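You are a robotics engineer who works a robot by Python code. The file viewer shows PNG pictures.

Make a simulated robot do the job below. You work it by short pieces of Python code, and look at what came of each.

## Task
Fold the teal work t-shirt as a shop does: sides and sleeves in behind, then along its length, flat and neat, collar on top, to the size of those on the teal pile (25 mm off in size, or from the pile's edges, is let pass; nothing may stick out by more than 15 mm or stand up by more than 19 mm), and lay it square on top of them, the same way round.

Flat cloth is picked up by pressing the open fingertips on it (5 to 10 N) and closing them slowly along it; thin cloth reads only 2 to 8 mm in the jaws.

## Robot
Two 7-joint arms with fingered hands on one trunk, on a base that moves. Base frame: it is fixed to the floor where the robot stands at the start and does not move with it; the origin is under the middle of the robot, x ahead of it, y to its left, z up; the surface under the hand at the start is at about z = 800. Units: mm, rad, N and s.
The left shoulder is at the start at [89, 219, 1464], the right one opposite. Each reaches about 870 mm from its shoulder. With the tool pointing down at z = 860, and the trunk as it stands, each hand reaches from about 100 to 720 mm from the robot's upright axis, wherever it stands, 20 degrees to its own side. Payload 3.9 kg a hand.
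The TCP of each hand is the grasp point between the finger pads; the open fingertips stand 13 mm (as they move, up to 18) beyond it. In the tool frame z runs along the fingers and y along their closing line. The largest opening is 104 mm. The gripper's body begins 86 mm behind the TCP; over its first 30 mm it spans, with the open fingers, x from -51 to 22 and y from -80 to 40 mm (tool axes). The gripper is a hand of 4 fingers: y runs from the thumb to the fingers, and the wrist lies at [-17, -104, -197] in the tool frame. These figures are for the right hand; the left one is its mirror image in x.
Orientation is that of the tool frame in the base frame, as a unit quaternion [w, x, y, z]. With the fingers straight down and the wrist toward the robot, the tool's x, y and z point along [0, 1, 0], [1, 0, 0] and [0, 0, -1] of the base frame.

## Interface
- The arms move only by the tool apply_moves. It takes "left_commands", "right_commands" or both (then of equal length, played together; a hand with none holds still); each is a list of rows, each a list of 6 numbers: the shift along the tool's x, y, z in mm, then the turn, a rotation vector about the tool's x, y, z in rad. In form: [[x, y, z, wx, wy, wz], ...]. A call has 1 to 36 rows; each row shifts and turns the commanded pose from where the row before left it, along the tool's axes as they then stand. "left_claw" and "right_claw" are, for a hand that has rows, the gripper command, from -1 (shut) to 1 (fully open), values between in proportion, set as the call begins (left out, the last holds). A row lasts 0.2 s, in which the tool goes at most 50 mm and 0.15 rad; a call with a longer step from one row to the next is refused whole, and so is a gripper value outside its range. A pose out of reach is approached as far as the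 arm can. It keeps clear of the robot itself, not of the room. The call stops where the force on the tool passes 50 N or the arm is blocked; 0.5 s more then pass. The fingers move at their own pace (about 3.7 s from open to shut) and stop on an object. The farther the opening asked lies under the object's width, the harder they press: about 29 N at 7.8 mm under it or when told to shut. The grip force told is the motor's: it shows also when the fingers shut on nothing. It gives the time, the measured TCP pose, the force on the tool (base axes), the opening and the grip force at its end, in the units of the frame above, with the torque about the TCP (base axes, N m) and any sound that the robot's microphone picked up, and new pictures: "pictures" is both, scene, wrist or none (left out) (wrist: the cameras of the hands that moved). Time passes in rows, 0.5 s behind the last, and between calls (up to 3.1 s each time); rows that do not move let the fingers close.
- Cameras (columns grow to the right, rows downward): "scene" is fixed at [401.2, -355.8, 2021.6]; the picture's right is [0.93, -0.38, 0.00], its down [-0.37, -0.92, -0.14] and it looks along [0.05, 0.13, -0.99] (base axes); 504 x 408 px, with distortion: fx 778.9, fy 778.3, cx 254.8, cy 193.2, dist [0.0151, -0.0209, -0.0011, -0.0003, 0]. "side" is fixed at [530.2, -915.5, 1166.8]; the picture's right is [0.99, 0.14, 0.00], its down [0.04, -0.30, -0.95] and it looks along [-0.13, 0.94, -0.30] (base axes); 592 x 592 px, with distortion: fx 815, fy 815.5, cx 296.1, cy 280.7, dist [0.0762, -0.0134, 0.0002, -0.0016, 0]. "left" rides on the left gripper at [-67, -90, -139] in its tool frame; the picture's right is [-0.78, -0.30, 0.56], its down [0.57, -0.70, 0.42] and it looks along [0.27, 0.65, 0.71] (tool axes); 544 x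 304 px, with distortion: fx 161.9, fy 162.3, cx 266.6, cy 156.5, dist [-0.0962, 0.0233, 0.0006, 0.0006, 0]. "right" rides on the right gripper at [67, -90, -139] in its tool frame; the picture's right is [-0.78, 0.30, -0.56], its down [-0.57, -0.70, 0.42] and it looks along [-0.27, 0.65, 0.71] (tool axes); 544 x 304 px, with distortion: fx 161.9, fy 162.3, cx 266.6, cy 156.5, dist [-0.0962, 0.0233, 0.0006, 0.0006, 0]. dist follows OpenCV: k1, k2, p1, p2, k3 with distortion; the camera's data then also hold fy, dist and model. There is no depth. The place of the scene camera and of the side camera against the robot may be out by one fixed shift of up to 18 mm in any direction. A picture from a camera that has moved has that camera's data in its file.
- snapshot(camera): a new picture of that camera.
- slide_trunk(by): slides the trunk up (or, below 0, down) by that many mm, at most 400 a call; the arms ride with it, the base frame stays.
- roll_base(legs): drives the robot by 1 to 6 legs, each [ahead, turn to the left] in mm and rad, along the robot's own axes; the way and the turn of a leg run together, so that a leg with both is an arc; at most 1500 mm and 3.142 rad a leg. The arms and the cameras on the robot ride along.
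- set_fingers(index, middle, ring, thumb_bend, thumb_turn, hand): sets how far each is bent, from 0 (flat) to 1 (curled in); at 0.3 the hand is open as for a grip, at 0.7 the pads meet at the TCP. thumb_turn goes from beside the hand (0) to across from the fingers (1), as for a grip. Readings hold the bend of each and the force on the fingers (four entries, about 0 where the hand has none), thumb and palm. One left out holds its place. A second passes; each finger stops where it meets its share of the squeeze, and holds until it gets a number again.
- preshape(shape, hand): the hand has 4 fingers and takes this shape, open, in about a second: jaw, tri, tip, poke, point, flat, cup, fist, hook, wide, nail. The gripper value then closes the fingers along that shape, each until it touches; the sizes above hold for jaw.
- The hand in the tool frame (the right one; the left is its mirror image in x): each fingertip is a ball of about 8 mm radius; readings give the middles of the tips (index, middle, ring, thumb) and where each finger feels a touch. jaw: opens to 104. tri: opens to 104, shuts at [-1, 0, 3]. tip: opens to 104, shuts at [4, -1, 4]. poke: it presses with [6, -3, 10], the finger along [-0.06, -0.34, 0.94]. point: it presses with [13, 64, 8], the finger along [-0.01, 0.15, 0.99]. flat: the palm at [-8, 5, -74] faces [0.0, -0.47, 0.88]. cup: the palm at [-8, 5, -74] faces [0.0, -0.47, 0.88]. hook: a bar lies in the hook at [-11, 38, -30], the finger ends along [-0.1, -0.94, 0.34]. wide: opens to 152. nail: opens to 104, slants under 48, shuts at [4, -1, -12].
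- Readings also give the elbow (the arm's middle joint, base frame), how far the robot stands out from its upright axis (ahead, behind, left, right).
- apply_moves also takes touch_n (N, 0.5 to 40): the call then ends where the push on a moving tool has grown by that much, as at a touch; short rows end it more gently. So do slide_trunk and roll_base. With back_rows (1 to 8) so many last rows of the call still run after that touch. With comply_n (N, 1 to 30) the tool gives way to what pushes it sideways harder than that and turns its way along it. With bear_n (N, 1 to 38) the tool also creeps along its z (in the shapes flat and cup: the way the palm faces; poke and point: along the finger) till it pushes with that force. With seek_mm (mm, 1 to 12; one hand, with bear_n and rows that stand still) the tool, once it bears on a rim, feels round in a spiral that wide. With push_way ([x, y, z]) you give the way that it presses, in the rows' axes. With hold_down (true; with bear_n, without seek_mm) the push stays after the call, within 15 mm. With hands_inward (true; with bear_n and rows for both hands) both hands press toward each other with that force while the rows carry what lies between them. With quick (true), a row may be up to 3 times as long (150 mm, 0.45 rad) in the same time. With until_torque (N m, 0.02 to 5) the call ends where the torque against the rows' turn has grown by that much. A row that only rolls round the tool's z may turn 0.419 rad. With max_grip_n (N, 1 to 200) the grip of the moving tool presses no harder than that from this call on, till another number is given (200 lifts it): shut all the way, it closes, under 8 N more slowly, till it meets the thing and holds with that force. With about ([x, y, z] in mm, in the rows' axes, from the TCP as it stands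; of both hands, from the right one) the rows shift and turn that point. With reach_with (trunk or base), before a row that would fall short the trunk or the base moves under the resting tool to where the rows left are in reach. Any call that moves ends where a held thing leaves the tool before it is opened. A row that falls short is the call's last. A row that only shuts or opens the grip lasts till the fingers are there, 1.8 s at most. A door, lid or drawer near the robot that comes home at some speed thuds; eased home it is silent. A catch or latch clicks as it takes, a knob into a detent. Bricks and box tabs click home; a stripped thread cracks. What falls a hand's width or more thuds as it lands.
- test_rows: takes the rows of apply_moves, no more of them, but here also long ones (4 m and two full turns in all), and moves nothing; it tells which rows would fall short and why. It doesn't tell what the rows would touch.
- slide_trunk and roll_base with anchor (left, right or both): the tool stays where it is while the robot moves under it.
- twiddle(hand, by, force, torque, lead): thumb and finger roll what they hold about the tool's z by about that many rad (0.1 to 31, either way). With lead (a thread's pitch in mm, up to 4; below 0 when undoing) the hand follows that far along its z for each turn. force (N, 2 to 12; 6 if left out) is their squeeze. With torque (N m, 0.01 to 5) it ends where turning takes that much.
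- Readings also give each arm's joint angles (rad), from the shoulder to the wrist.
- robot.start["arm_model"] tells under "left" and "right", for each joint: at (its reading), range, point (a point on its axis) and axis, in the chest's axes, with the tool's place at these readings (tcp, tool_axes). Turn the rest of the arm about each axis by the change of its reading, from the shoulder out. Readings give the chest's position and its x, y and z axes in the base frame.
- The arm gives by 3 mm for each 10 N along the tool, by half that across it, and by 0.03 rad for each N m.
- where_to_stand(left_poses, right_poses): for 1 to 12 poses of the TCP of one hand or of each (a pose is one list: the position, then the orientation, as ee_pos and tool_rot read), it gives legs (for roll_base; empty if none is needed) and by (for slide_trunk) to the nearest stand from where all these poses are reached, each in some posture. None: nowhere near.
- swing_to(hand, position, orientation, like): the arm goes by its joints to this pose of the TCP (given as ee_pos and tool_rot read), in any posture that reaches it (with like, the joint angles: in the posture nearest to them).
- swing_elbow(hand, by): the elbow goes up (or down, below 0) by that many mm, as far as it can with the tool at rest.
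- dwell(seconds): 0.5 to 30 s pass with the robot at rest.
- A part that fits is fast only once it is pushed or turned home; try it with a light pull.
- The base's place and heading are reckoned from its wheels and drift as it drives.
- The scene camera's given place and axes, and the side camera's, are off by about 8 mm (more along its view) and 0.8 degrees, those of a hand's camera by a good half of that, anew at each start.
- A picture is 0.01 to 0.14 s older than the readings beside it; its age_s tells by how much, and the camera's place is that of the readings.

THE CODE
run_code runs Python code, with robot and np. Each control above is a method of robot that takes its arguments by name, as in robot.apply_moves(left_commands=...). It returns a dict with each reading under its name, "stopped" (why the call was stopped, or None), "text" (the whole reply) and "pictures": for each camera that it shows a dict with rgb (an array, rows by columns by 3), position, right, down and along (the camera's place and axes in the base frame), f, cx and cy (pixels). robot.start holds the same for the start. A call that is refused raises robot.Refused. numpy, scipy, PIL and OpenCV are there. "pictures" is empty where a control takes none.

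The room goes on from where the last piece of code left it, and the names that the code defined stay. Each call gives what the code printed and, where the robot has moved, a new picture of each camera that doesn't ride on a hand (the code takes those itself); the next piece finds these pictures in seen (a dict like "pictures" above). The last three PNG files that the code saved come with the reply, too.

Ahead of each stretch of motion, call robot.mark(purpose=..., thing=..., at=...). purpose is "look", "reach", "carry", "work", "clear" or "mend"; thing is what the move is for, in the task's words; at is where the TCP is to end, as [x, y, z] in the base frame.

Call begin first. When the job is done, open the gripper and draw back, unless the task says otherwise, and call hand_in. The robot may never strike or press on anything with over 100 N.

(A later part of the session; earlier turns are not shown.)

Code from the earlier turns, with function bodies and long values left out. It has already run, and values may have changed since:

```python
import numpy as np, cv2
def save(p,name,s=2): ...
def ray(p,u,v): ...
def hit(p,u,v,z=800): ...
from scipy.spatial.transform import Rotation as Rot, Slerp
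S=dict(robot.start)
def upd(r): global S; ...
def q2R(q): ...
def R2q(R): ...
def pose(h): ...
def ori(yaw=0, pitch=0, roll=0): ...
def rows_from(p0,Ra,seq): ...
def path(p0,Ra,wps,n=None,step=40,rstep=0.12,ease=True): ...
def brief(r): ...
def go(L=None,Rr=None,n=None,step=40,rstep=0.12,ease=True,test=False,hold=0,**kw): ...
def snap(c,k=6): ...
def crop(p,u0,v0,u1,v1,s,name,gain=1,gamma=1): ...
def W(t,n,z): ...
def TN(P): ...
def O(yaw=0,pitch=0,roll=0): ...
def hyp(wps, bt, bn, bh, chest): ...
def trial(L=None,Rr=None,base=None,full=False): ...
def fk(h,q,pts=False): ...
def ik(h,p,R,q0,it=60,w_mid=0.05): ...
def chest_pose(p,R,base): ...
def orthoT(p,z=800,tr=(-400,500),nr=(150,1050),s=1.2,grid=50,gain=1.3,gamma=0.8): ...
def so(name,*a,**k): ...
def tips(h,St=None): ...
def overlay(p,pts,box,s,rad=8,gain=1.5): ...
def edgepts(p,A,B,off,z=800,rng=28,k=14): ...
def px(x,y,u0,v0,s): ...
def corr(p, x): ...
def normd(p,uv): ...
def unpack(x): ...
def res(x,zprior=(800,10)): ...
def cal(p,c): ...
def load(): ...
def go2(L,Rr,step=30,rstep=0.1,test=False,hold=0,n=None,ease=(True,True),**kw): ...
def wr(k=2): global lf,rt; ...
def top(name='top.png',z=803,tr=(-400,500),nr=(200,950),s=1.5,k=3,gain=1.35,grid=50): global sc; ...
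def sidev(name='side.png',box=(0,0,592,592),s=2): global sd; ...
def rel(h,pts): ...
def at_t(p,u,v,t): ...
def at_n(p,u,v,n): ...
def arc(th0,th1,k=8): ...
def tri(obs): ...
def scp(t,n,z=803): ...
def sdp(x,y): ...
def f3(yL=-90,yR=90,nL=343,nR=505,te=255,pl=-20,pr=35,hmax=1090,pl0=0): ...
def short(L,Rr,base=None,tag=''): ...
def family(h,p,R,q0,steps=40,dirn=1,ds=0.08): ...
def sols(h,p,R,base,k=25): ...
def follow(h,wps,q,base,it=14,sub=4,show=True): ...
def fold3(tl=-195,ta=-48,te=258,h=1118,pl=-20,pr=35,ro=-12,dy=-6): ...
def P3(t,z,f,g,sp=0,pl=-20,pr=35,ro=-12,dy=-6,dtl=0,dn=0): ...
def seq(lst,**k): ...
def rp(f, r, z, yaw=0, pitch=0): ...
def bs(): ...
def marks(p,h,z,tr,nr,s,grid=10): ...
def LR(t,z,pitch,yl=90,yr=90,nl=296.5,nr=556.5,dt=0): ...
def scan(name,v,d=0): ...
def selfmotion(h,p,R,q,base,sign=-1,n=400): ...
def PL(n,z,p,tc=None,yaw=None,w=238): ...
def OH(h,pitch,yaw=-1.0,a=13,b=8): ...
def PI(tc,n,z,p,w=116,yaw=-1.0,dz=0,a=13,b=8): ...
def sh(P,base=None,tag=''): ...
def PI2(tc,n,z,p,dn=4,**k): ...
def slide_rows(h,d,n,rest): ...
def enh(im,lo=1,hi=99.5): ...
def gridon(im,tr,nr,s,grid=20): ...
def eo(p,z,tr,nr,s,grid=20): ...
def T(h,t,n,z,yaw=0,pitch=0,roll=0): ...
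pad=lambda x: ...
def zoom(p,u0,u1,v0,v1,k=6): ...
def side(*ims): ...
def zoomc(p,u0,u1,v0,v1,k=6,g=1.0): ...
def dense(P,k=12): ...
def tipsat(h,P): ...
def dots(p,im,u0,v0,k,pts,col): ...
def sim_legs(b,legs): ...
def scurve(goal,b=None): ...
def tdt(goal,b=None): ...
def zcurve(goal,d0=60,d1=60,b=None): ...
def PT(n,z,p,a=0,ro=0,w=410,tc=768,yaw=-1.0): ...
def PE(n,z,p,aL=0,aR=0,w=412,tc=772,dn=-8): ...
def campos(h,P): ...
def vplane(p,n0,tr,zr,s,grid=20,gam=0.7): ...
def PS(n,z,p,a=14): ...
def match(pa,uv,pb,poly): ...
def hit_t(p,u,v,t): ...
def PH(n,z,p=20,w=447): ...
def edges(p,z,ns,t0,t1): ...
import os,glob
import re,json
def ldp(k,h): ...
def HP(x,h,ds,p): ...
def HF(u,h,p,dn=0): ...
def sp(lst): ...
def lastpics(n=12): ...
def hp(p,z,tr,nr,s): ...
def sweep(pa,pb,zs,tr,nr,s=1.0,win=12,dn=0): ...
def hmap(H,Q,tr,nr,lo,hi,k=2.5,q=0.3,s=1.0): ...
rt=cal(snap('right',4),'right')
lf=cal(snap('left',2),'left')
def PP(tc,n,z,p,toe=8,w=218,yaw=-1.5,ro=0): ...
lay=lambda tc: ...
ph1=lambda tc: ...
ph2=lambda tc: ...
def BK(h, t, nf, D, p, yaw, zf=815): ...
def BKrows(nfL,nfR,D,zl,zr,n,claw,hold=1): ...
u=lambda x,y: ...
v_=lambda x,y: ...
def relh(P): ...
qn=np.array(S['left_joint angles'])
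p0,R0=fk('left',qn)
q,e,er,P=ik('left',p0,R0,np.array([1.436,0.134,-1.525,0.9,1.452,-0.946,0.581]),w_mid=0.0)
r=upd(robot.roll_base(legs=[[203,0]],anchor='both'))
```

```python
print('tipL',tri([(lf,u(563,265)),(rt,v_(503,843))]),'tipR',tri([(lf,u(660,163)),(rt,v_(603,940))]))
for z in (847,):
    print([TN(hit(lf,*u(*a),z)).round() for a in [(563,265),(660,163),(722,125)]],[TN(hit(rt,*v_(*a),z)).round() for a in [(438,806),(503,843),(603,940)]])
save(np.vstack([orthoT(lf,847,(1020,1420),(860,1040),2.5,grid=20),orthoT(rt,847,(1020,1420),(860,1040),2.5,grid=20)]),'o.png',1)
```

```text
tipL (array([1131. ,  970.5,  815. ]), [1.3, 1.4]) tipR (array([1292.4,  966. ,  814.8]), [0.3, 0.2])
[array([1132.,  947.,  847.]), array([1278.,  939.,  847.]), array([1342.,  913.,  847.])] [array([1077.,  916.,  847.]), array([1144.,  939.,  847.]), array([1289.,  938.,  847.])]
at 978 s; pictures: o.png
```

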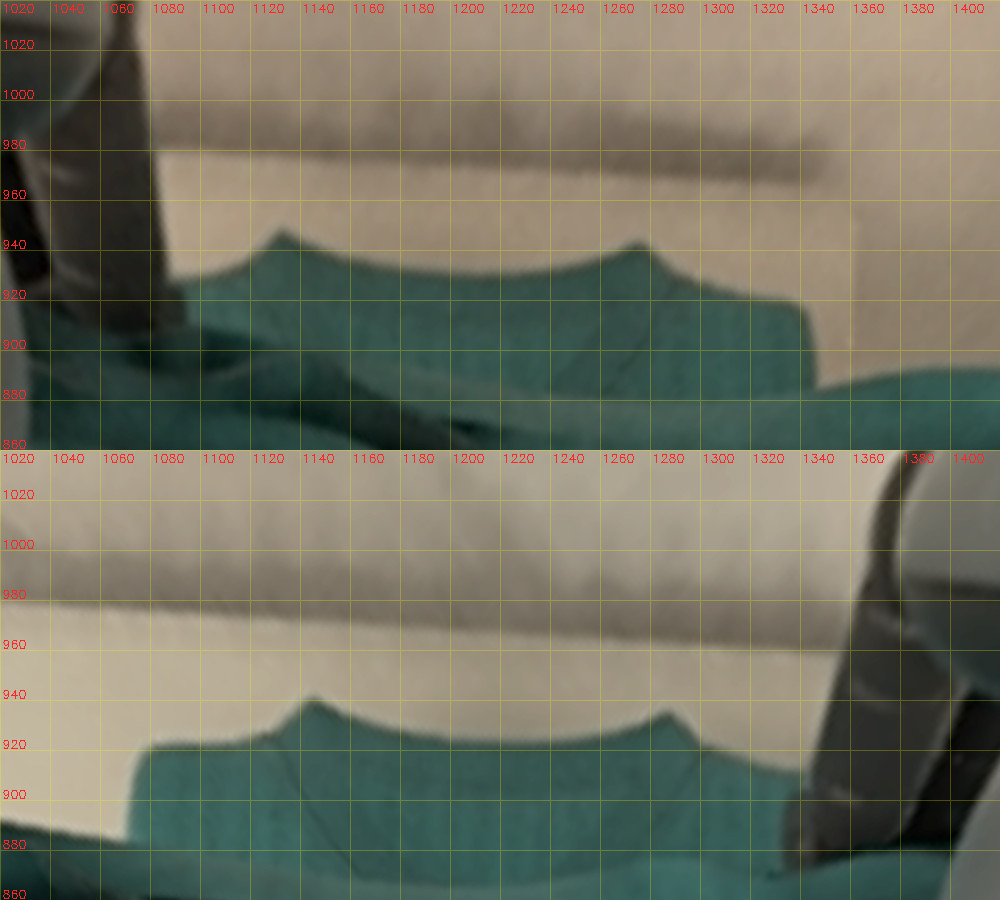

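```python
way=[PP(1207,800,942,-19,10,222,-2.3),PP(1209,838,903,-25,10,222,-2.3)]
r=go2(*sp(way),step=14,test=True)
if 'every row' in r['text']:
    go2(*sp(way),step=14,hold=1);print(S['left_joint angles'])
    wr(10)
    save(np.vstack([orthoT(lf,872,(1000,1400),(540,860),2,grid=20),orthoT(rt,872,(1000,1400),(540,860),2,grid=20)]),'o.png',1)
```

```text
Traceback (most recent call last):
  File "code302", line 3, in PP
    return T('left',tc-w/2*c,n-w/2*s,z,yaw-toe,p,-ro),T('right',tc+w/2*c,n+w/2*s,z,yaw+toe,p,ro)
           ~^^^^^^^^^^^^^^^^^^^^^^^^^^^^^^^^^^^^^^^^^
  File "code123", line 1, in T
    def T(h,t,n,z,yaw=0,pitch=0,roll=0): return (W(t,n,z),O(yaw,pitch,roll))
                                                          ~^^^^^^^^^^^^^^^^
  File "code6", line 6, in O
    def O(yaw=0,pitch=0,roll=0): return ori(PSI+yaw,pitch,roll)
                                        ~~~^^^^^^^^^^^^^^^^^^^^
  File "code3", line 19, in ori
    return Rot.from_euler('z',yaw,degrees=True)*Rot.from_euler('x',roll,degrees=True)*Rot.from_euler('y',-pitch,degrees=True)*R0
           ~~~~~~~~~~~~~~~~~~~~~~~~~~~~~~~~~~~~~~~~~~~~~~~~~~~~~~~~~~~~~~~~~~~~~~~~~~~~~~~~~~~~~~~~~~~~~~~~~~~~~~~~~~~~~~~~~~^~~
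TypeError: Argument 'other' has incorrect type (expected scipy.spatial.transform._rotation.Rotation, got numpy.ndarray)
at 978 s; pictures: none, as the robot has not moved
```

```python
R0=Rot.from_matrix(np.array([[0,1,0],[1,0,0],[0,0,-1.]]))
c=PP(1204.8,747,985,-14,10,222,-2.3)
chk=[(np.linalg.norm(c[i][0]-pose(h)[0]),(c[i][1].inv()*pose(h)[1]).magnitude()) for i,h in enumerate(('left','right'))];print(chk)
if max(x[0] for x in chk)<4 and max(x[1] for x in chk)<0.03:
    way=[PP(1207,800,942,-19,10,222,-2.3),PP(1209,838,903,-25,10,222,-2.3)]
    r=go2(*sp(way),step=14,test=True)
    if 'every row' in r['text']:
        go2(*sp(way),step=14,hold=1);print(S['left_joint angles'])
        wr(10)
        save(np.vstack([orthoT(lf,872,(1000,1400),(540,860),2,grid=20),orthoT(rt,872,(1000,1400),(540,860),2,grid=20)]),'o.png',1)
```

```text
[(np.float64(1.4667483004802258), 0.0069897608660705055), (np.float64(1.4648429047931744), 0.008772409639333083)]
11 every row is in reach
rows 11 stopped None t 980.3
left TN [1098.4  842.2  903.1] F [ 0.1 -0.4 -0.2] M [-114.7 -125.2   37. ] cop y None cop x None tips z [893.2 892.4 900.7 905.6] w 7.0 [0.0, 0.1, 0.0, 0.1, 0.1, 0.0]
right TN [1319.7  833.6  902.6] F [ 1.1 -0.   0.5] M [ -8.1 -31.3  25.6] cop y None cop x None tips z [893.6 892.2 899.9 904.9] w 5.0 [0.0, 0.0, 0.0, 0.1, 0.1, 0.0]
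[1.265, 0.264, -1.571, 1.086, 1.239, -1.052, 1.025]
at 981 s; pictures: scene, side, wrists.png, o.png
```

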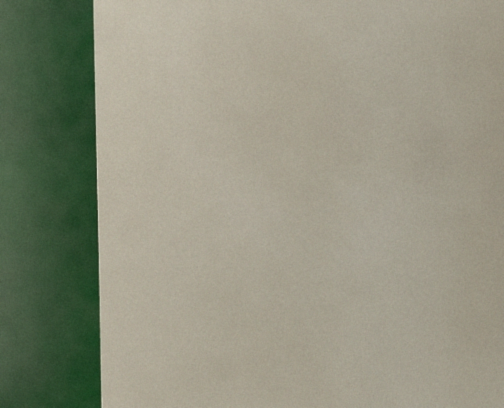

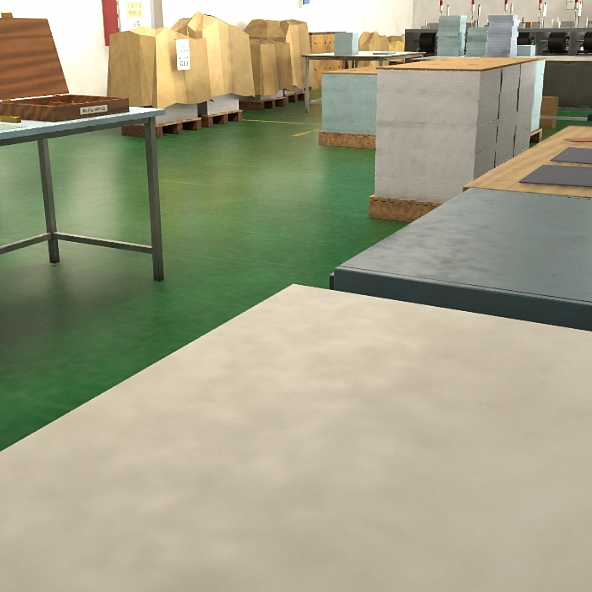

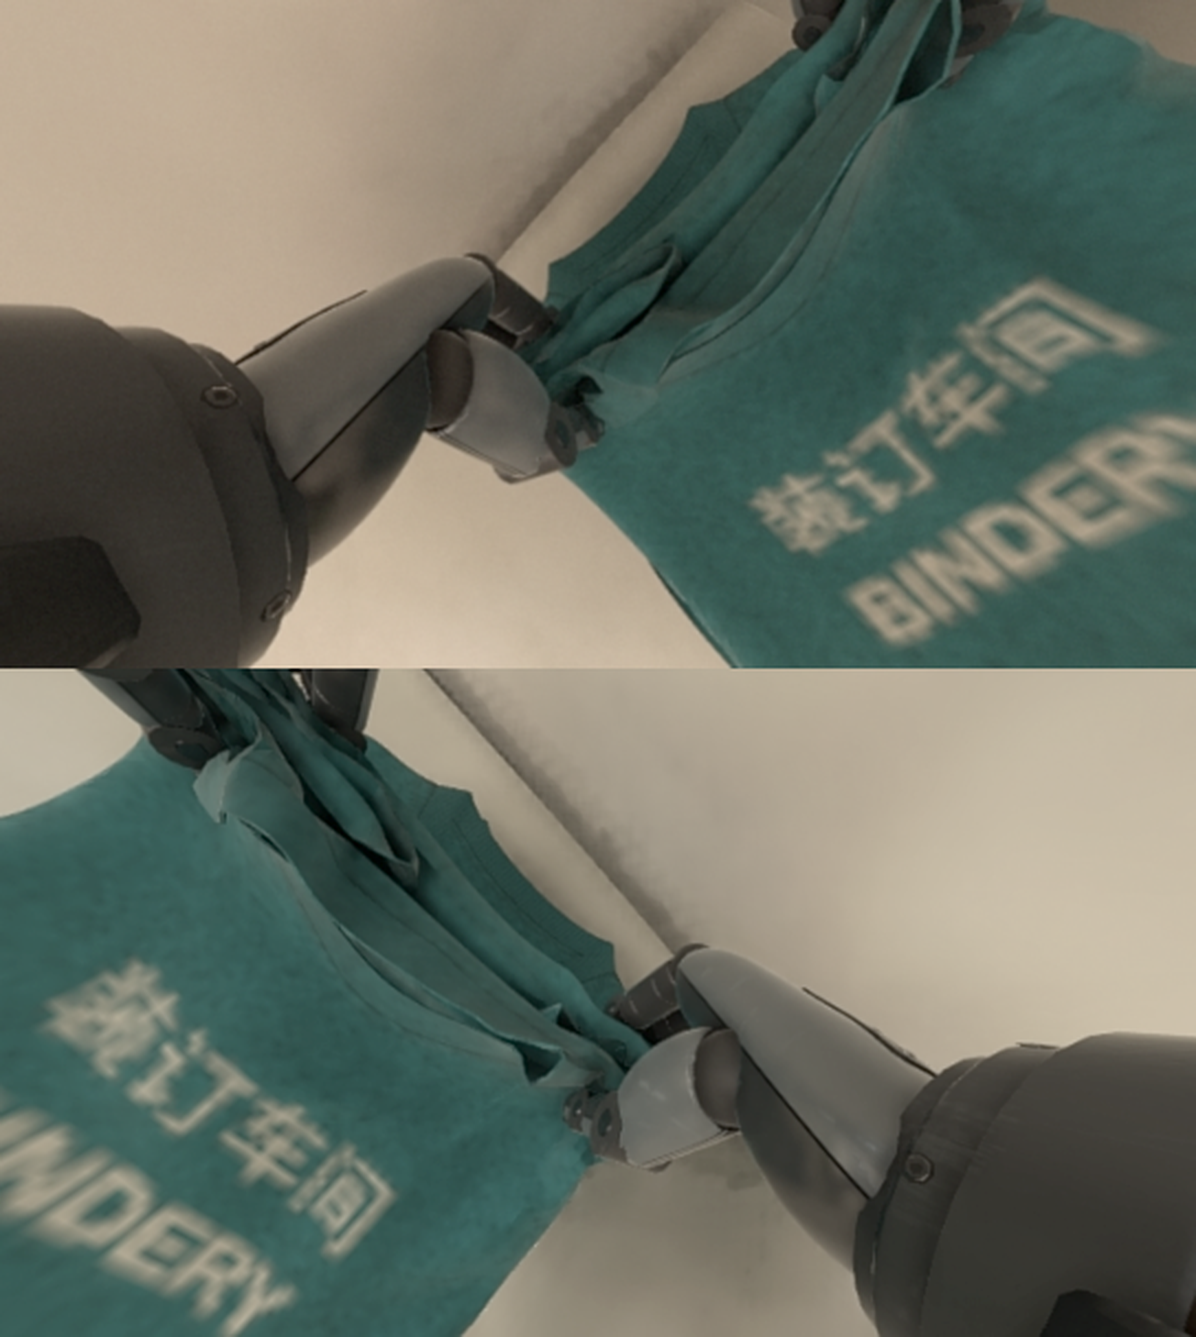

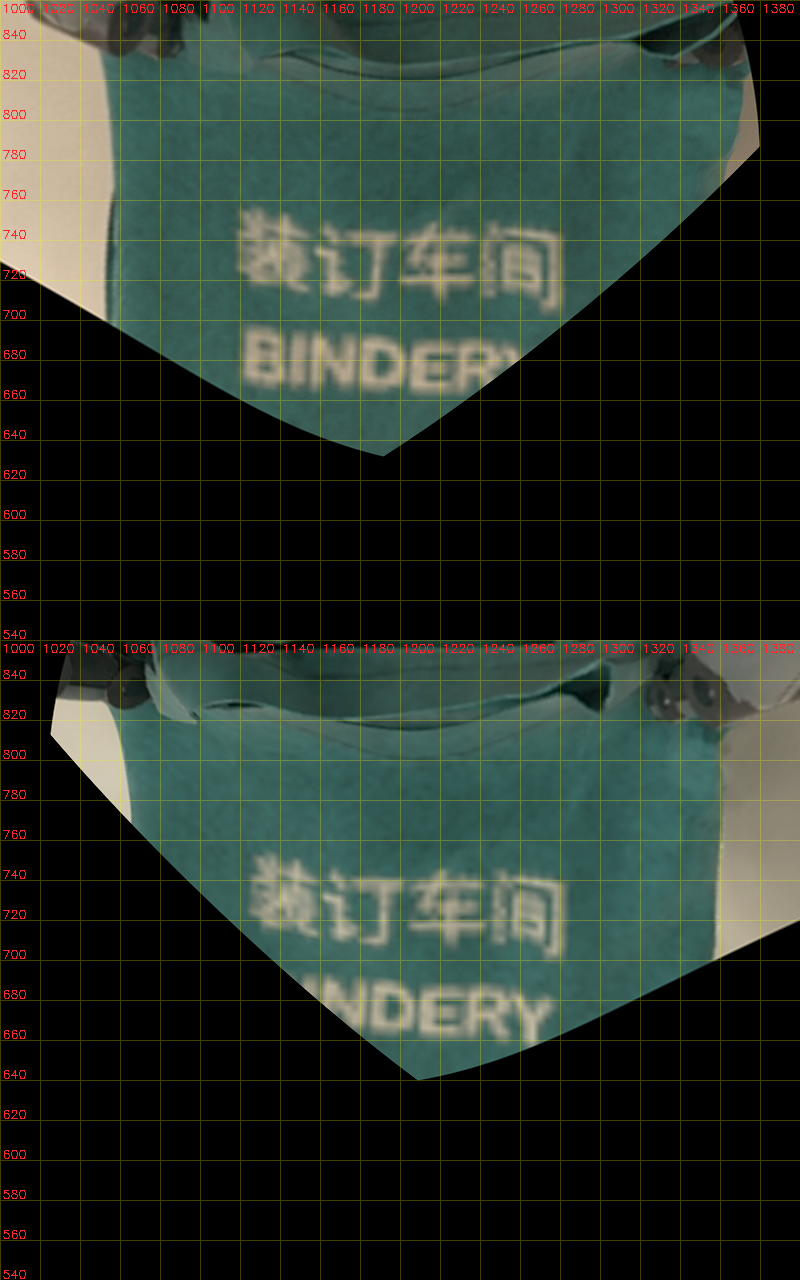

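```python
lastpics(50)
```

```text
pics/2582_right.png [1255.  682. 1142.]
pics/2583_right.png [1255.  682. 1142.]
pics/2584_right.png [1255.  682. 1142.]
pics/2585_right.png [1255.  682. 1142.]
pics/2586_right.png [1255.  682. 1142.]
pics/2587_right.png [1255.  682. 1142.]
pics/2588_right.png [1255.  682. 1142.]
pics/2589_right.png [1255.  682. 1142.]
pics/2590_right.png [1255.  682. 1142.]
pics/2591_right.png [1255.  682. 1142.]
pics/2602_left.png [1149.  686. 1143.]
pics/2603_left.png [1149.  686. 1143.]
pics/2604_left.png [1149.  686. 1143.]
pics/2605_left.png [1149.  686. 1143.]
pics/2606_left.png [1149.  686. 1143.]
pics/2607_left.png [1149.  686. 1143.]
pics/2608_left.png [1149.  686. 1143.]
pics/2609_left.png [1149.  686. 1143.]
pics/2610_left.png [1149.  686. 1143.]
pics/2611_left.png [1149.  686. 1143.]
pics/2612_right.png [1256.  681. 1142.]
pics/2613_right.png [1256.  681. 1142.]
pics/2614_right.png [1256.  681. 1142.]
pics/2615_right.png [1256.  681. 1142.]
pics/2616_right.png [1256.  681. 1142.]
pics/2617_right.png [1256.  681. 1142.]
pics/2618_right.png [1256.  681. 1142.]
pics/2619_right.png [1256.  681. 1142.]
pics/2620_right.png [1256.  681. 1142.]
pics/2621_right.png [1256.  681. 1142.]
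pics/2625_left.png [1159.  806. 1068.]
pics/2626_left.png [1159.  806. 1068.]
pics/2627_left.png [1159.  806. 1068.]
pics/2628_left.png [1159.  806. 1068.]
pics/2629_left.png [1159.  806. 1068.]
pics/2630_left.png [1159.  806. 1068.]
pics/2631_left.png [1159.  806. 1068.]
pics/2632_left.png [1159.  806. 1068.]
pics/2633_left.png [1159.  806. 1068.]
pics/2634_left.png [1159.  806. 1068.]
pics/2635_right.png [1257.  803. 1067.]
pics/2636_right.png [1257.  803. 1067.]
pics/2637_right.png [1257.  803. 1067.]
pics/2638_right.png [1257.  803. 1067.]
pics/2639_right.png [1257.  803. 1067.]
pics/2640_right.png [1257.  803. 1067.]
pics/2641_right.png [1257.  803. 1067.]
pics/2642_right.png [1257.  803. 1067.]
pics/2643_right.png [1257.  803. 1067.]
pics/2644_right.png [1257.  803. 1067.]
at 981 s; pictures: none, as the robot has not moved
```

```python
fs=sorted([(int(re.match(r'pics/(\d+)_',f).group(1)),f) for f in glob.glob('pics/*.png') if 'left' in f or 'right' in f])
prev=None
for k,f in fs[-520:]:
    j=json.load(open(f.replace('.png','.json')));key=(f.split('_')[1],tuple(TN(np.array(j['position'])).round(0)))
    if key!=prev: print(k,key[0][0],[int(x) for x in key[1]],end=' | ')
    prev=key
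```

```text
1813 l [458, 814, 1090] | 1817 r [1053, 793, 1088] | 1824 l [457, 838, 978] | 1827 r [1064, 804, 976] | 1836 l [427, 854, 1018] | 1839 r [1089, 843, 1018] | 1847 l [458, 843, 935] | 1850 r [1054, 835, 931] | 1854 l [458, 843, 935] | 1864 r [1054, 835, 931] | 1878 l [705, 849, 968] | 1881 r [1055, 836, 930] | 1889 l [573, 790, 1073] | 1892 r [1055, 836, 931] | 1898 l [573, 790, 1073] | 1901 r [830, 839, 967] | 1910 l [648, 781, 1124] | 1913 r [891, 776, 1123] | 1918 l [639, 418, 1123] | 1922 r [881, 412, 1121] | 1929 l [613, 300, 998] | 1932 r [790, 283, 998] | 1939 l [611, 250, 953] | 1942 r [781, 243, 948] | 1950 l [736, 396, 952] | 1953 r [782, 206, 948] | 1959 l [606, 253, 977] | 1962 r [688, 417, 965] | 1970 l [600, 211, 953] | 1971 l [600, 210, 952] | 1973 r [688, 417, 950] | 1979 l [600, 253, 1095] | 1984 r [812, 314, 1096] | 1992 l [325, 438, 1002] | 1996 r [909, 367, 1124] | 2006 l [318, 434, 958] | 2009 r [909, 366, 1124] | 2014 l [319, 431, 987] | 2017 r [912, 446, 1125] | 2026 l [281, 421, 994] | 2029 r [912, 447, 1125] | 2035 l [755, 380, 1027] | 2039 r [981, 384, 1129] | 2046 l [788, 351, 1003] | 2050 r [980, 384, 1129] | 2060 l [571, 496, 1096] | 2064 r [943, 509, 1128] | 2072 l [506, 383, 1128] | 2076 r [1114, 405, 996] | 2085 l [506, 384, 1128] | 2088 r [1156, 382, 997] | 2094 l [469, 423, 1131] | 2098 r [714, 394, 1034] | 2103 l [469, 423, 1131] | 2105 r [714, 394, 1034] | 2109 l [469, 423, 1131] | 2111 r [991, 373, 1097] | 2116 l [469, 423, 1131] | 2118 r [1079, 408, 1071] | 2123 l [469, 423, 1130] | 2125 r [779, 420, 1039] | 2130 l [469, 423, 1131] | 2132 r [1147, 351, 1008] | 2137 l [469, 423, 1131] | 2139 r [737, 416, 1012] | 2143 l [469, 423, 1131] | 2145 r [710, 417, 1001] | 2151 l [469, 423, 1131] | 2153 r [742, 379, 1092] | 2159 l [635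, 628, 1117] | 2161 r [906, 619, 1115] | 2171 l [658, 461, 979] | 2173 r [704, 765, 988] | 2180 l [659, 463, 952] | 2182 r [723, 796, 952] | 2186 l [659, 463, 953] | 2188 r [745, 821, 953] | 2192 r [753, 806, 969] | 2198 l [659, 464, 953] | 2200 r [735, 833, 944] | 2205 r [771, 789, 954] | 2211 l [664, 464, 956] | 2213 r [774, 837, 942] | 2217 r [855, 735, 1080] | 2224 l [664, 464, 956] | 2226 r [758, 840, 929] | 2231 l [674, 466, 1024] | 2233 r [776, 834, 987] | 2237 l [712, 709, 1111] | 2239 r [861, 707, 1110] | 2253 l [758, 850, 982] | 2255 r [824, 846, 981] | 2262 l [748, 785, 1011] | 2264 r [817, 783, 1010] | 2269 l [718, 570, 1178] | 2271 r [796, 566, 1177] | 2277 l [682, 296, 1004] | 2279 r [764, 290, 1004] | 2284 l [668, 213, 910] | 2286 r [755, 202, 908] | 2292 l [669, 240, 1040] | 2294 r [754, 231, 1037] | 2299 l [537, 358, 1034] | 2301 r [937, 332, 1033] | 2304 l [537, 358, 1034] | 2316 r [937, 332, 1033] | 2332 l [704, 489, 959] | 2334 r [776, 486, 956] | 2339 l [566, 249, 1000] | 2349 r [876, 227, 999] | 2368 l [767, 182, 935] | 2370 r [763, 469, 977] | 2375 r [883, 375, 1069] | 2379 l [767, 182, 935] | 2386 l [668, 266, 1007] | 2389 r [781, 264, 1011] | 2414 l [674, 273, 958] | 2416 r [776, 275, 955] | 2422 l [672, 313, 1020] | 2424 r [783, 311, 1019] | 2437 l [670, 224, 961] | 2439 r [780, 220, 958] | 2444 l [670, 200, 952] | 2446 r [780, 195, 948] | 2451 l [670, 127, 835] | 2453 r [776, 122, 831] | 2458 l [670, 122, 848] | 2460 r [776, 116, 844] | 2465 l [666, 182, 984] | 2467 r [782, 177, 984] | 2476 l [674, 359, 1305] | 2477 l [674, 360, 1305] | 2478 r [794, 356, 1304] | 2484 l [1116, 466, 1305] | 2487 r [1240, 462, 1304] | 2493 l [1132, 507, 1285] | 2496 r [1256, 502, 1284] | 2500 l [1132, 507, 1285] | 2510 r [1256, 502, 1284] | 2522 l [1132, 493, 1248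] | 2532 r [1253, 490, 1248] | 2545 l [1146, 686, 1143] | 2555 r [1254, 683, 1141] | 2572 l [1146, 686, 1143] | 2582 r [1255, 682, 1142] | 2602 l [1149, 686, 1143] | 2612 r [1256, 681, 1142] | 2625 l [1159, 806, 1068] | 2635 r [1257, 803, 1067] |
at 981 s; pictures: none, as the robot has not moved
```

```python
a=ldp(2339,'left');b=ldp(2349,'right');c=ldp(2386,'left');d=ldp(2389,'right')
im=np.vstack([np.hstack([orthoT(a,815,(560,920),(250,700),1.6,grid=20),orthoT(b,815,(560,920),(250,700),1.6,grid=20)]),np.hstack([orthoT(c,815,(560,920),(250,700),1.6,grid=20),orthoT(d,815,(560,920),(250,700),1.6,grid=20)])])
save(im,'o.png',1)
e1=ldp(2484,'left');e2=ldp(2487,'right')
save(np.hstack([orthoT(e1,847,(1020,1400),(560,980),1.6,grid=20),orthoT(e2,847,(1020,1400),(560,980),1.6,grid=20)]),'o2.png',1)
```

```text
at 981 s; pictures: o.png, o2.png
```

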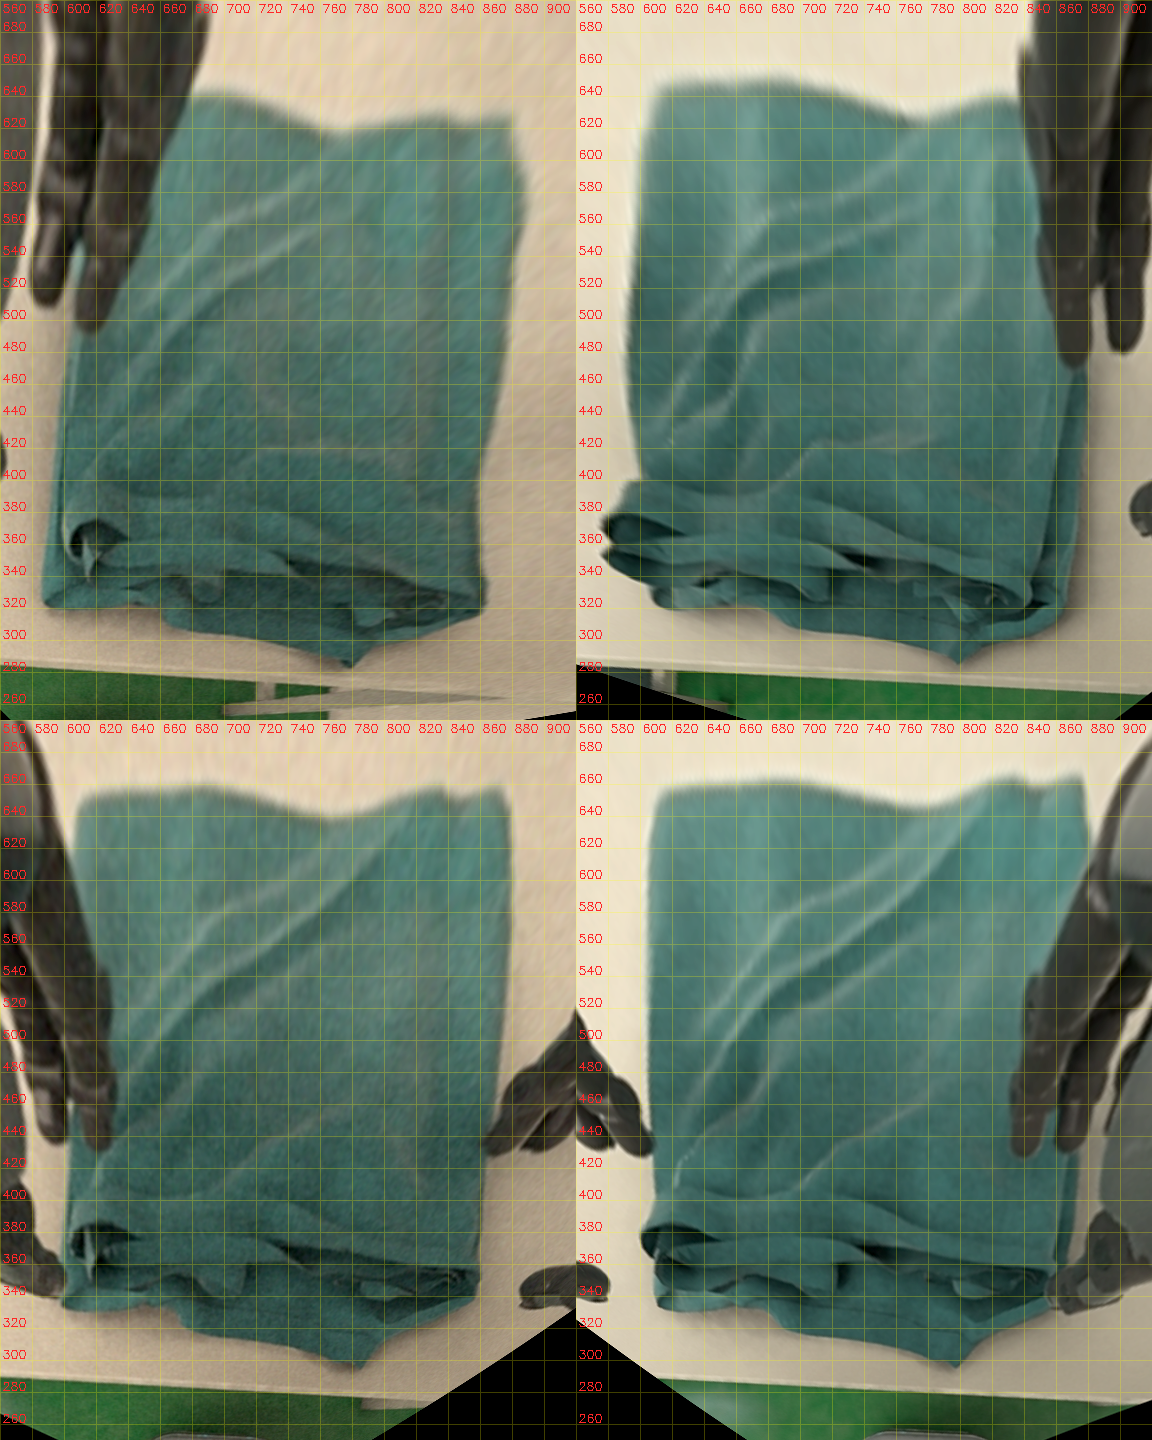

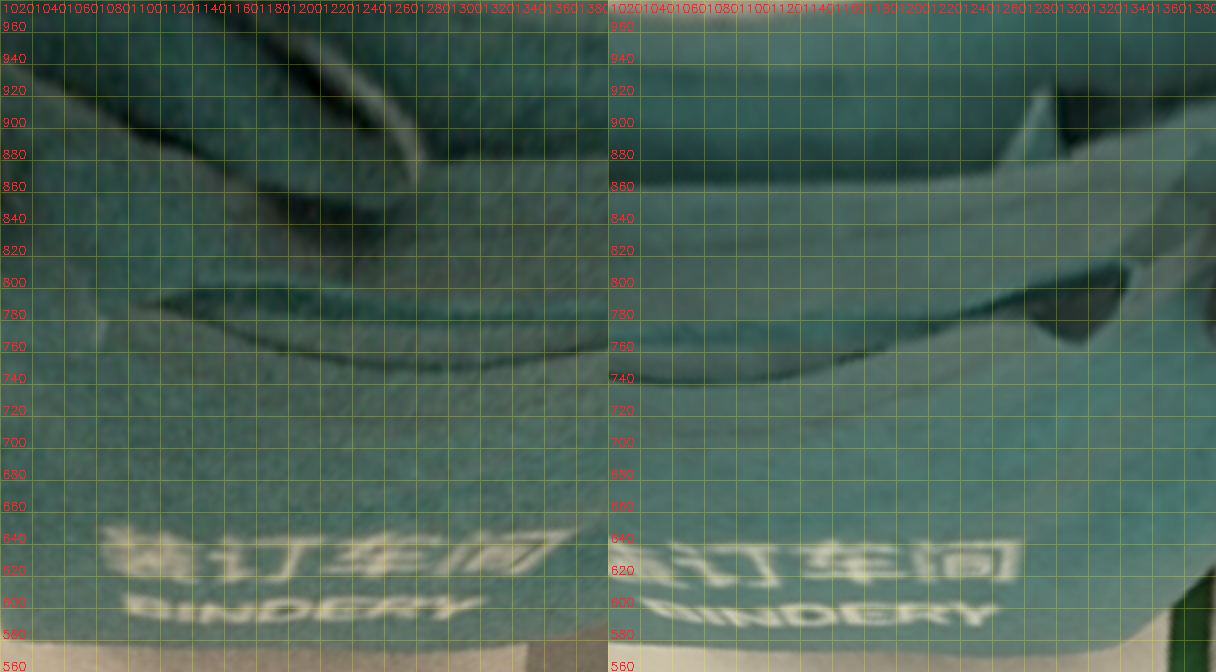

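```python
w1=[PP(1209,843,895,-25,10,222,-2.3)]
w2=[PP(1209,858,892,-22,10,222,-2.3),PP(1210,895,889,-10,10,222,-2.3)]
short(*sp(w1+w2+[PP(1212,945,889,6,10,222,-2.3)]))
go2(*sp(w1),n=3)
robot.mark(purpose='work',thing='collar end of the t-shirt, brushed flat on the pile',at=list(W(1212,945,889)))
go2(*sp(w2[:1]),n=5,left_claw=-0.4,right_claw=-0.4)
go2(*sp(w2[1:]),step=8,rstep=0.05)
wr(6)
```

```text
None every row is in reach
rows 3 stopped None t 981.5
left TN [1097.4  848.2  894.6] F [-0.3 -0.4 -0.2] M [-102.  -121.8   34.1] cop y None cop x None tips z [884.8 884.  892.3 897.1] w 7.0 [0.0, 0.1, 0.0, 0.0, 0.1, 0.1]
right TN [1320.2  838.8  895.8] F [ 1.5 -0.2  0.3] M [ -2.5 -50.8  34.8] cop y None cop x None tips z [886.7 885.5 893.4 898.1] w 5.0 [0.1, 0.1, 0.0, 0.1, 0.0, 0.1]
rows 5 stopped None t 983.0
left TN [1097.6  862.   891.7] F [ 0.8 -0.4  0.2] M [-120.1 -127.1   52.1] cop y None cop x None tips z [878.9 878.8 883.3 898.6] w 32.0 [0.0, 0.1, 0.1, 0.0, 0.0, 0.0]
right TN [1320.   852.9  891.5] F [ 0.1 -0.2  0.4] M [-33.5 -16.1  -4.3] cop y None cop x None tips z [878.5 878.8 882.5 898.2] w 33.0 [0.1, 0.0, 0.0, 0.0, 0.1, 0.1]
rows 7 stopped None t 985.1
left TN [1099.8  899.7  889.4] F [ 0.6 -0.4 -0. ] M [-85.6 -93.2  46.7] cop y None cop x None tips z [881.2 881.2 885.6 890.9] w 31.8 [0.0, 0.1, 0.0, 0.1, 0.0, 0.0]
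right TN [1320.6  891.3  889.7] F [ 0.2  0.3 -0.3] M [ 74.3 -36.9  -3.5] cop y None cop x None tips z [881.4 881.6 885.4 891.1] w 33.0 [0.0, 0.1, 0.1, 0.0, 0.0, 0.0]
at 985 s; pictures: scene, side, wrists.png
```

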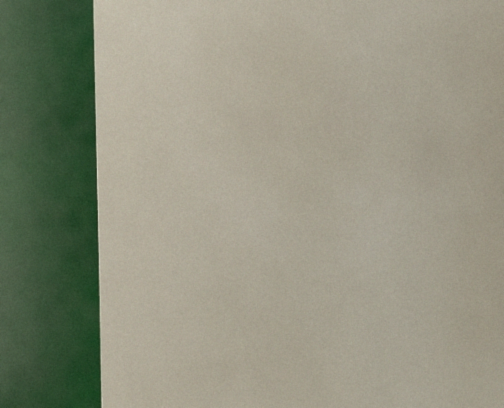

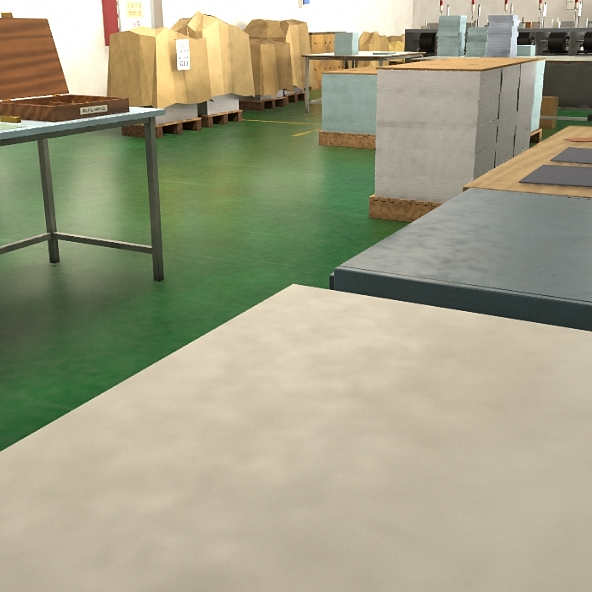

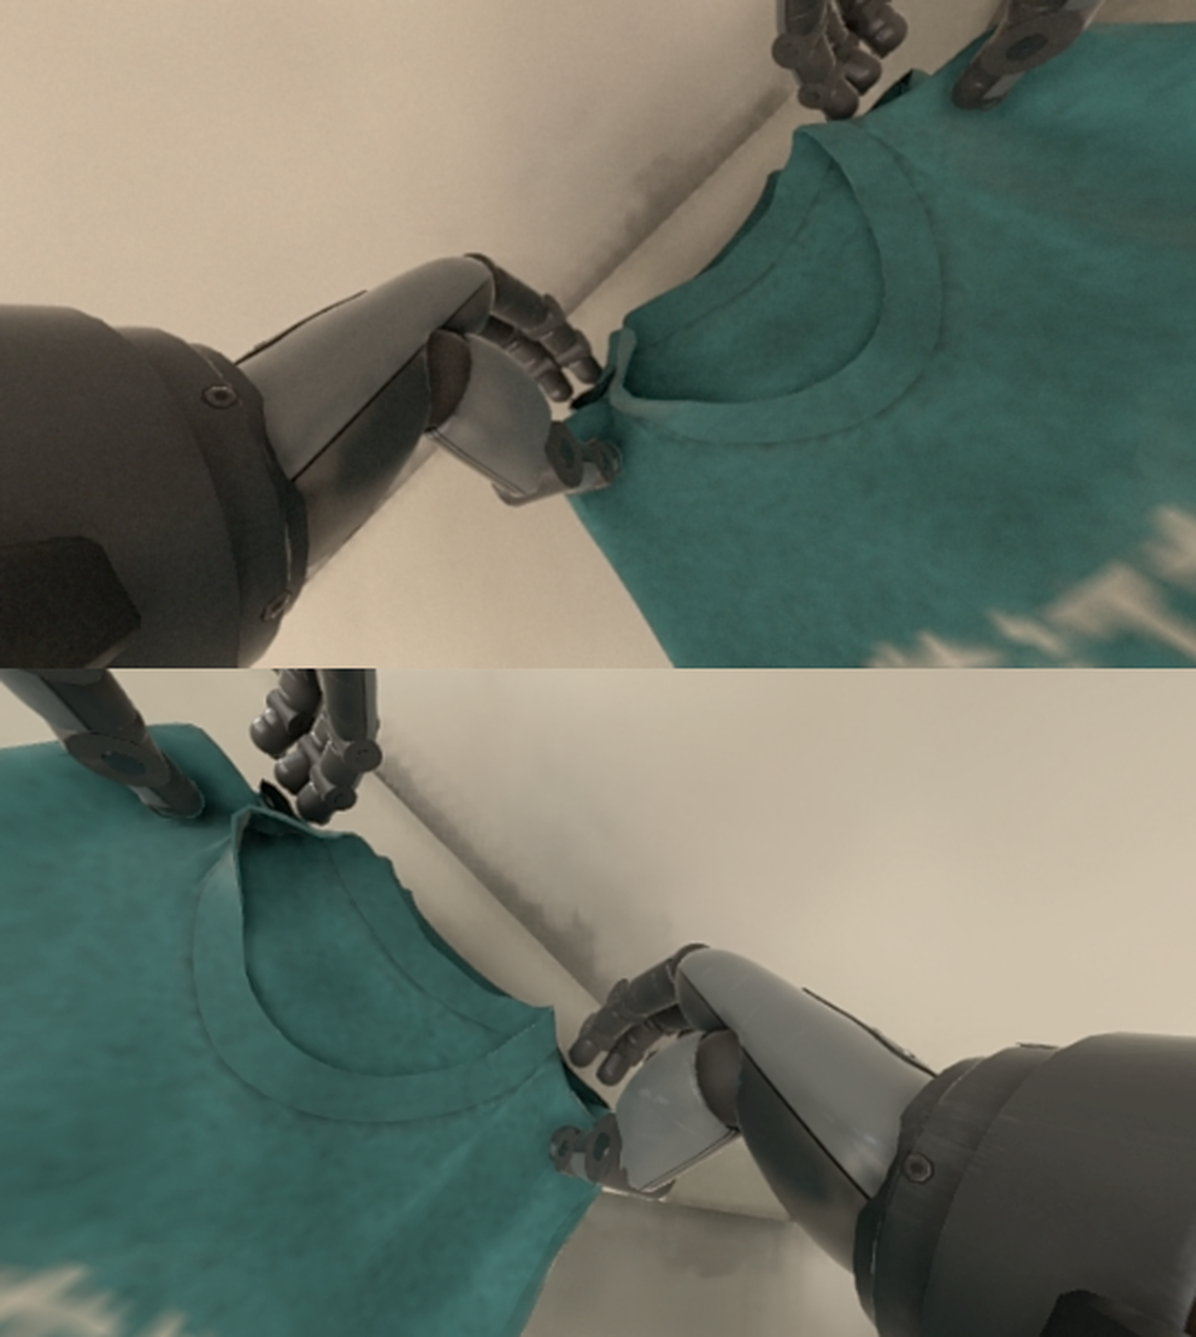

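```python
wr(12)
save(np.vstack([marks(lf,'left',875,(1030,1390),(790,980),3,20),marks(rt,'right',875,(1030,1390),(790,980),3,20)]),'o.png',1)
save(np.hstack([zoomc(lf,240,330,125,215,7),zoomc(rt,80,170,35,125,7)]),'z.png',1)
print([TN(x) for x in tips('left')]);print([TN(x) for x in tips('right')])
```

```text
[array([1113. ,  919.2,  881.2]), array([1094.2,  923.7,  881.2]), array([1073.5,  928.3,  885.6]), array([1095.4,  875.3,  890.9])]
[array([1309. ,  913.4,  881.4]), array([1328.4,  915.6,  881.6]), array([1349.2,  918.5,  885.4]), array([1324.6,  866. ,  891.1])]
at 985 s; pictures: wrists.png, o.png, z.png
```

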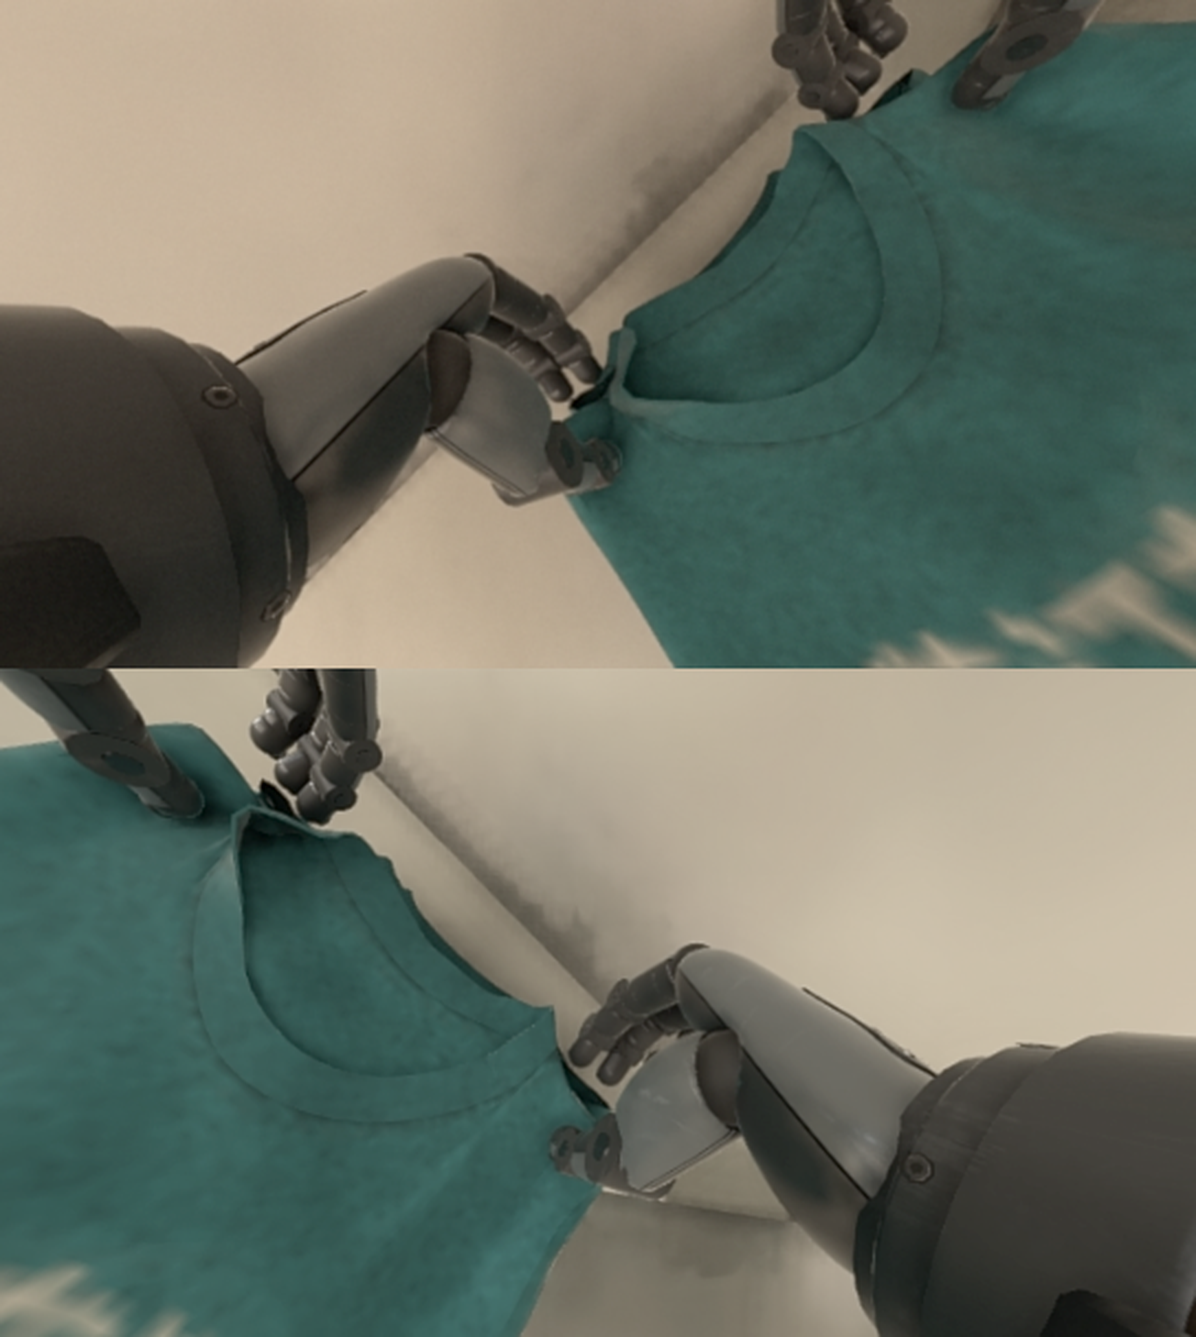

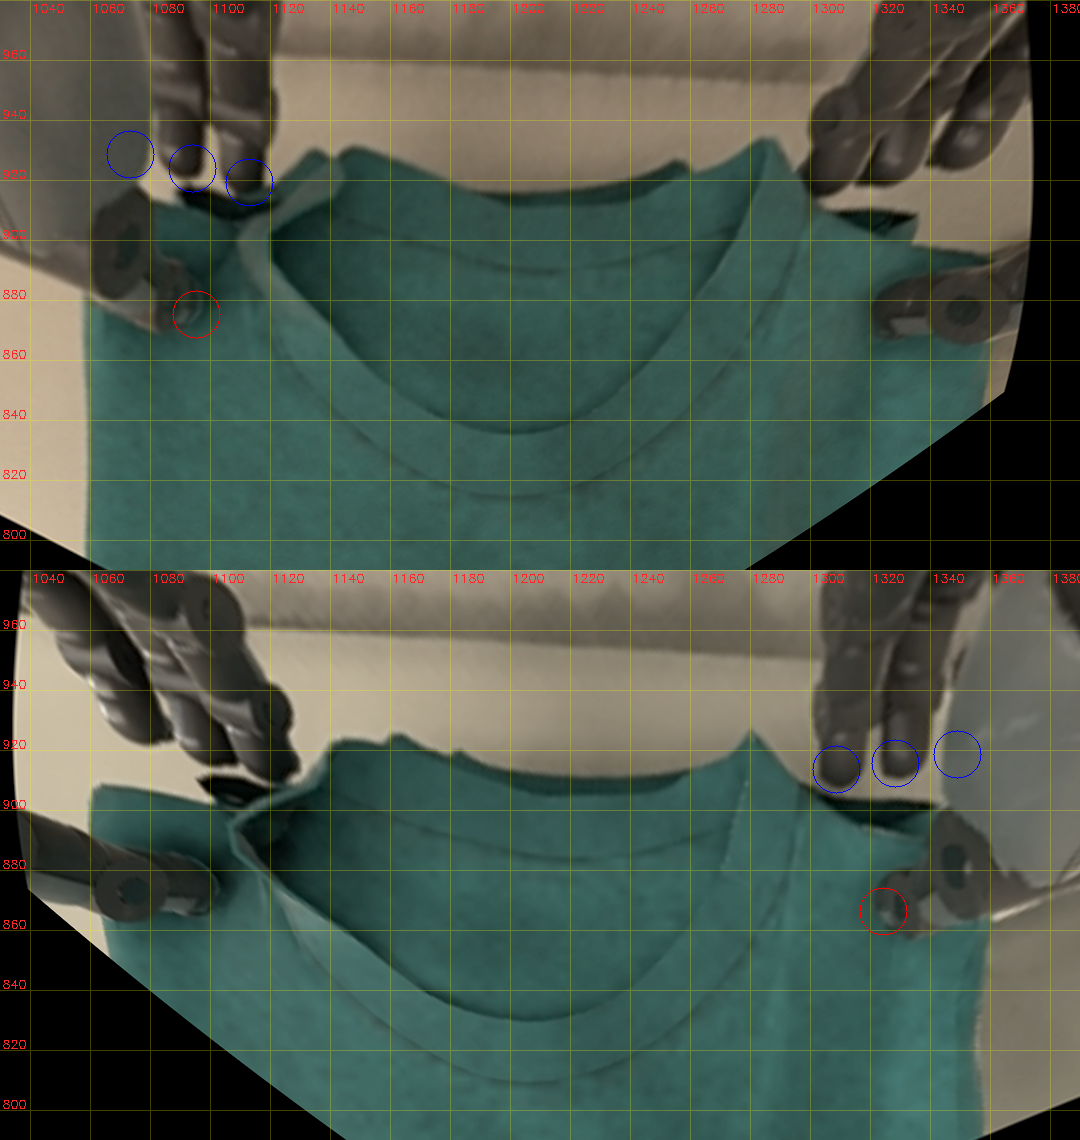

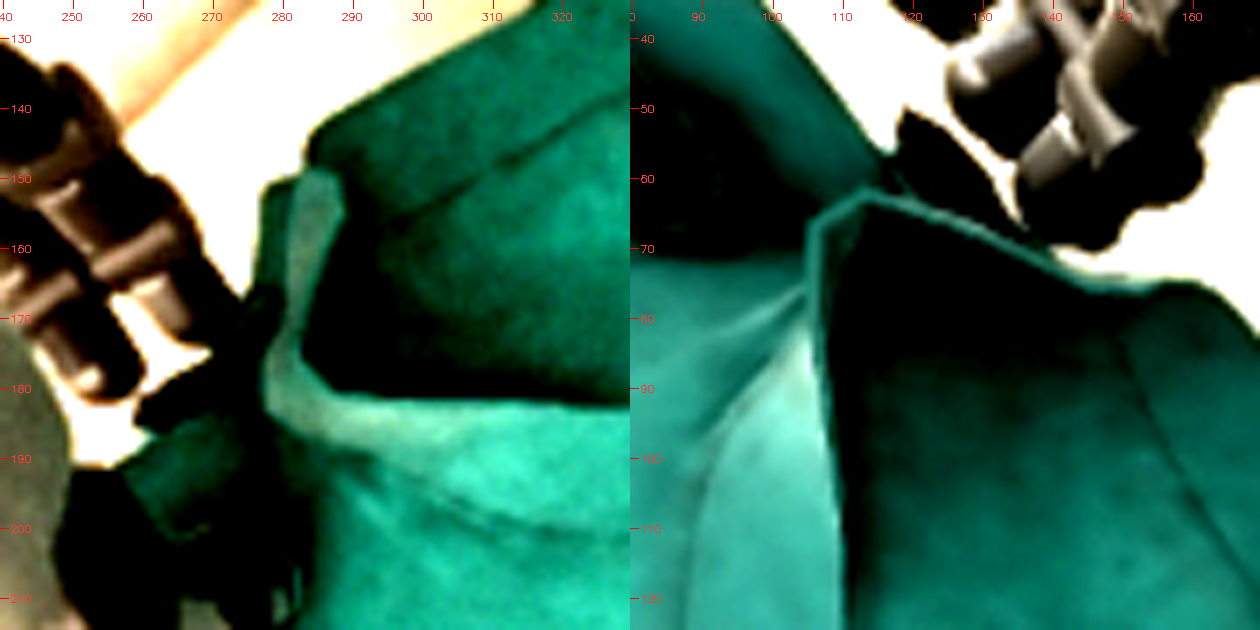

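```python
for a,b in [((280,181),(106,68)),((280,174),(113,62)),((281,170),(113,62)),((286,151),(146,75)),((285,144),(160,75))]:
    print(a,b,tri([(lf,a),(rt,b)]))
print('right tip',tri([(lf,u(797,128)),(rt,v_(551,1007))]))
print('front neck',tri([(lf,u(850,362)),(rt,v_(287,1040))]))
print(TN(lf['position']),TN(rt['position']))
H,Q=sweep(lf,rt,np.arange(845,905,1.5),(1040,1380),(780,950),dn=-5,win=7)
save(hmap(H,Q,(1040,1380),(780,950),850,900,k=3),'h.png',1)
```

```text
(280, 181) (106, 68) (array([1116.9,  887.3,  886.9]), [6.0, 6.5])
(280, 174) (113, 62) (array([1123. ,  890.6,  896.4]), [4.3, 4.6])
(281, 170) (113, 62) (array([1127.7,  889. ,  902.3]), [5.3, 5.7])
(286, 151) (146, 75) (array([1143.7,  906.6,  891.3]), [4.4, 4.6])
(285, 144) (160, 75) (array([1148. ,  918.3,  886.8]), [2.8, 2.9])
right tip (array([1279.5,  925.4,  881.3]), [2.9, 2.7])
front neck (array([1200.9,  833.1,  866. ]), [3.5, 3.5])
[1150.1  822.3 1045. ] [1260.1  821.8 1048.5]
code294:12: RuntimeWarning: invalid value encountered in divide
  C.append(g(A*B)/np.sqrt(g(A*A)*g(B*B)))
at 985 s; pictures: h.png
```

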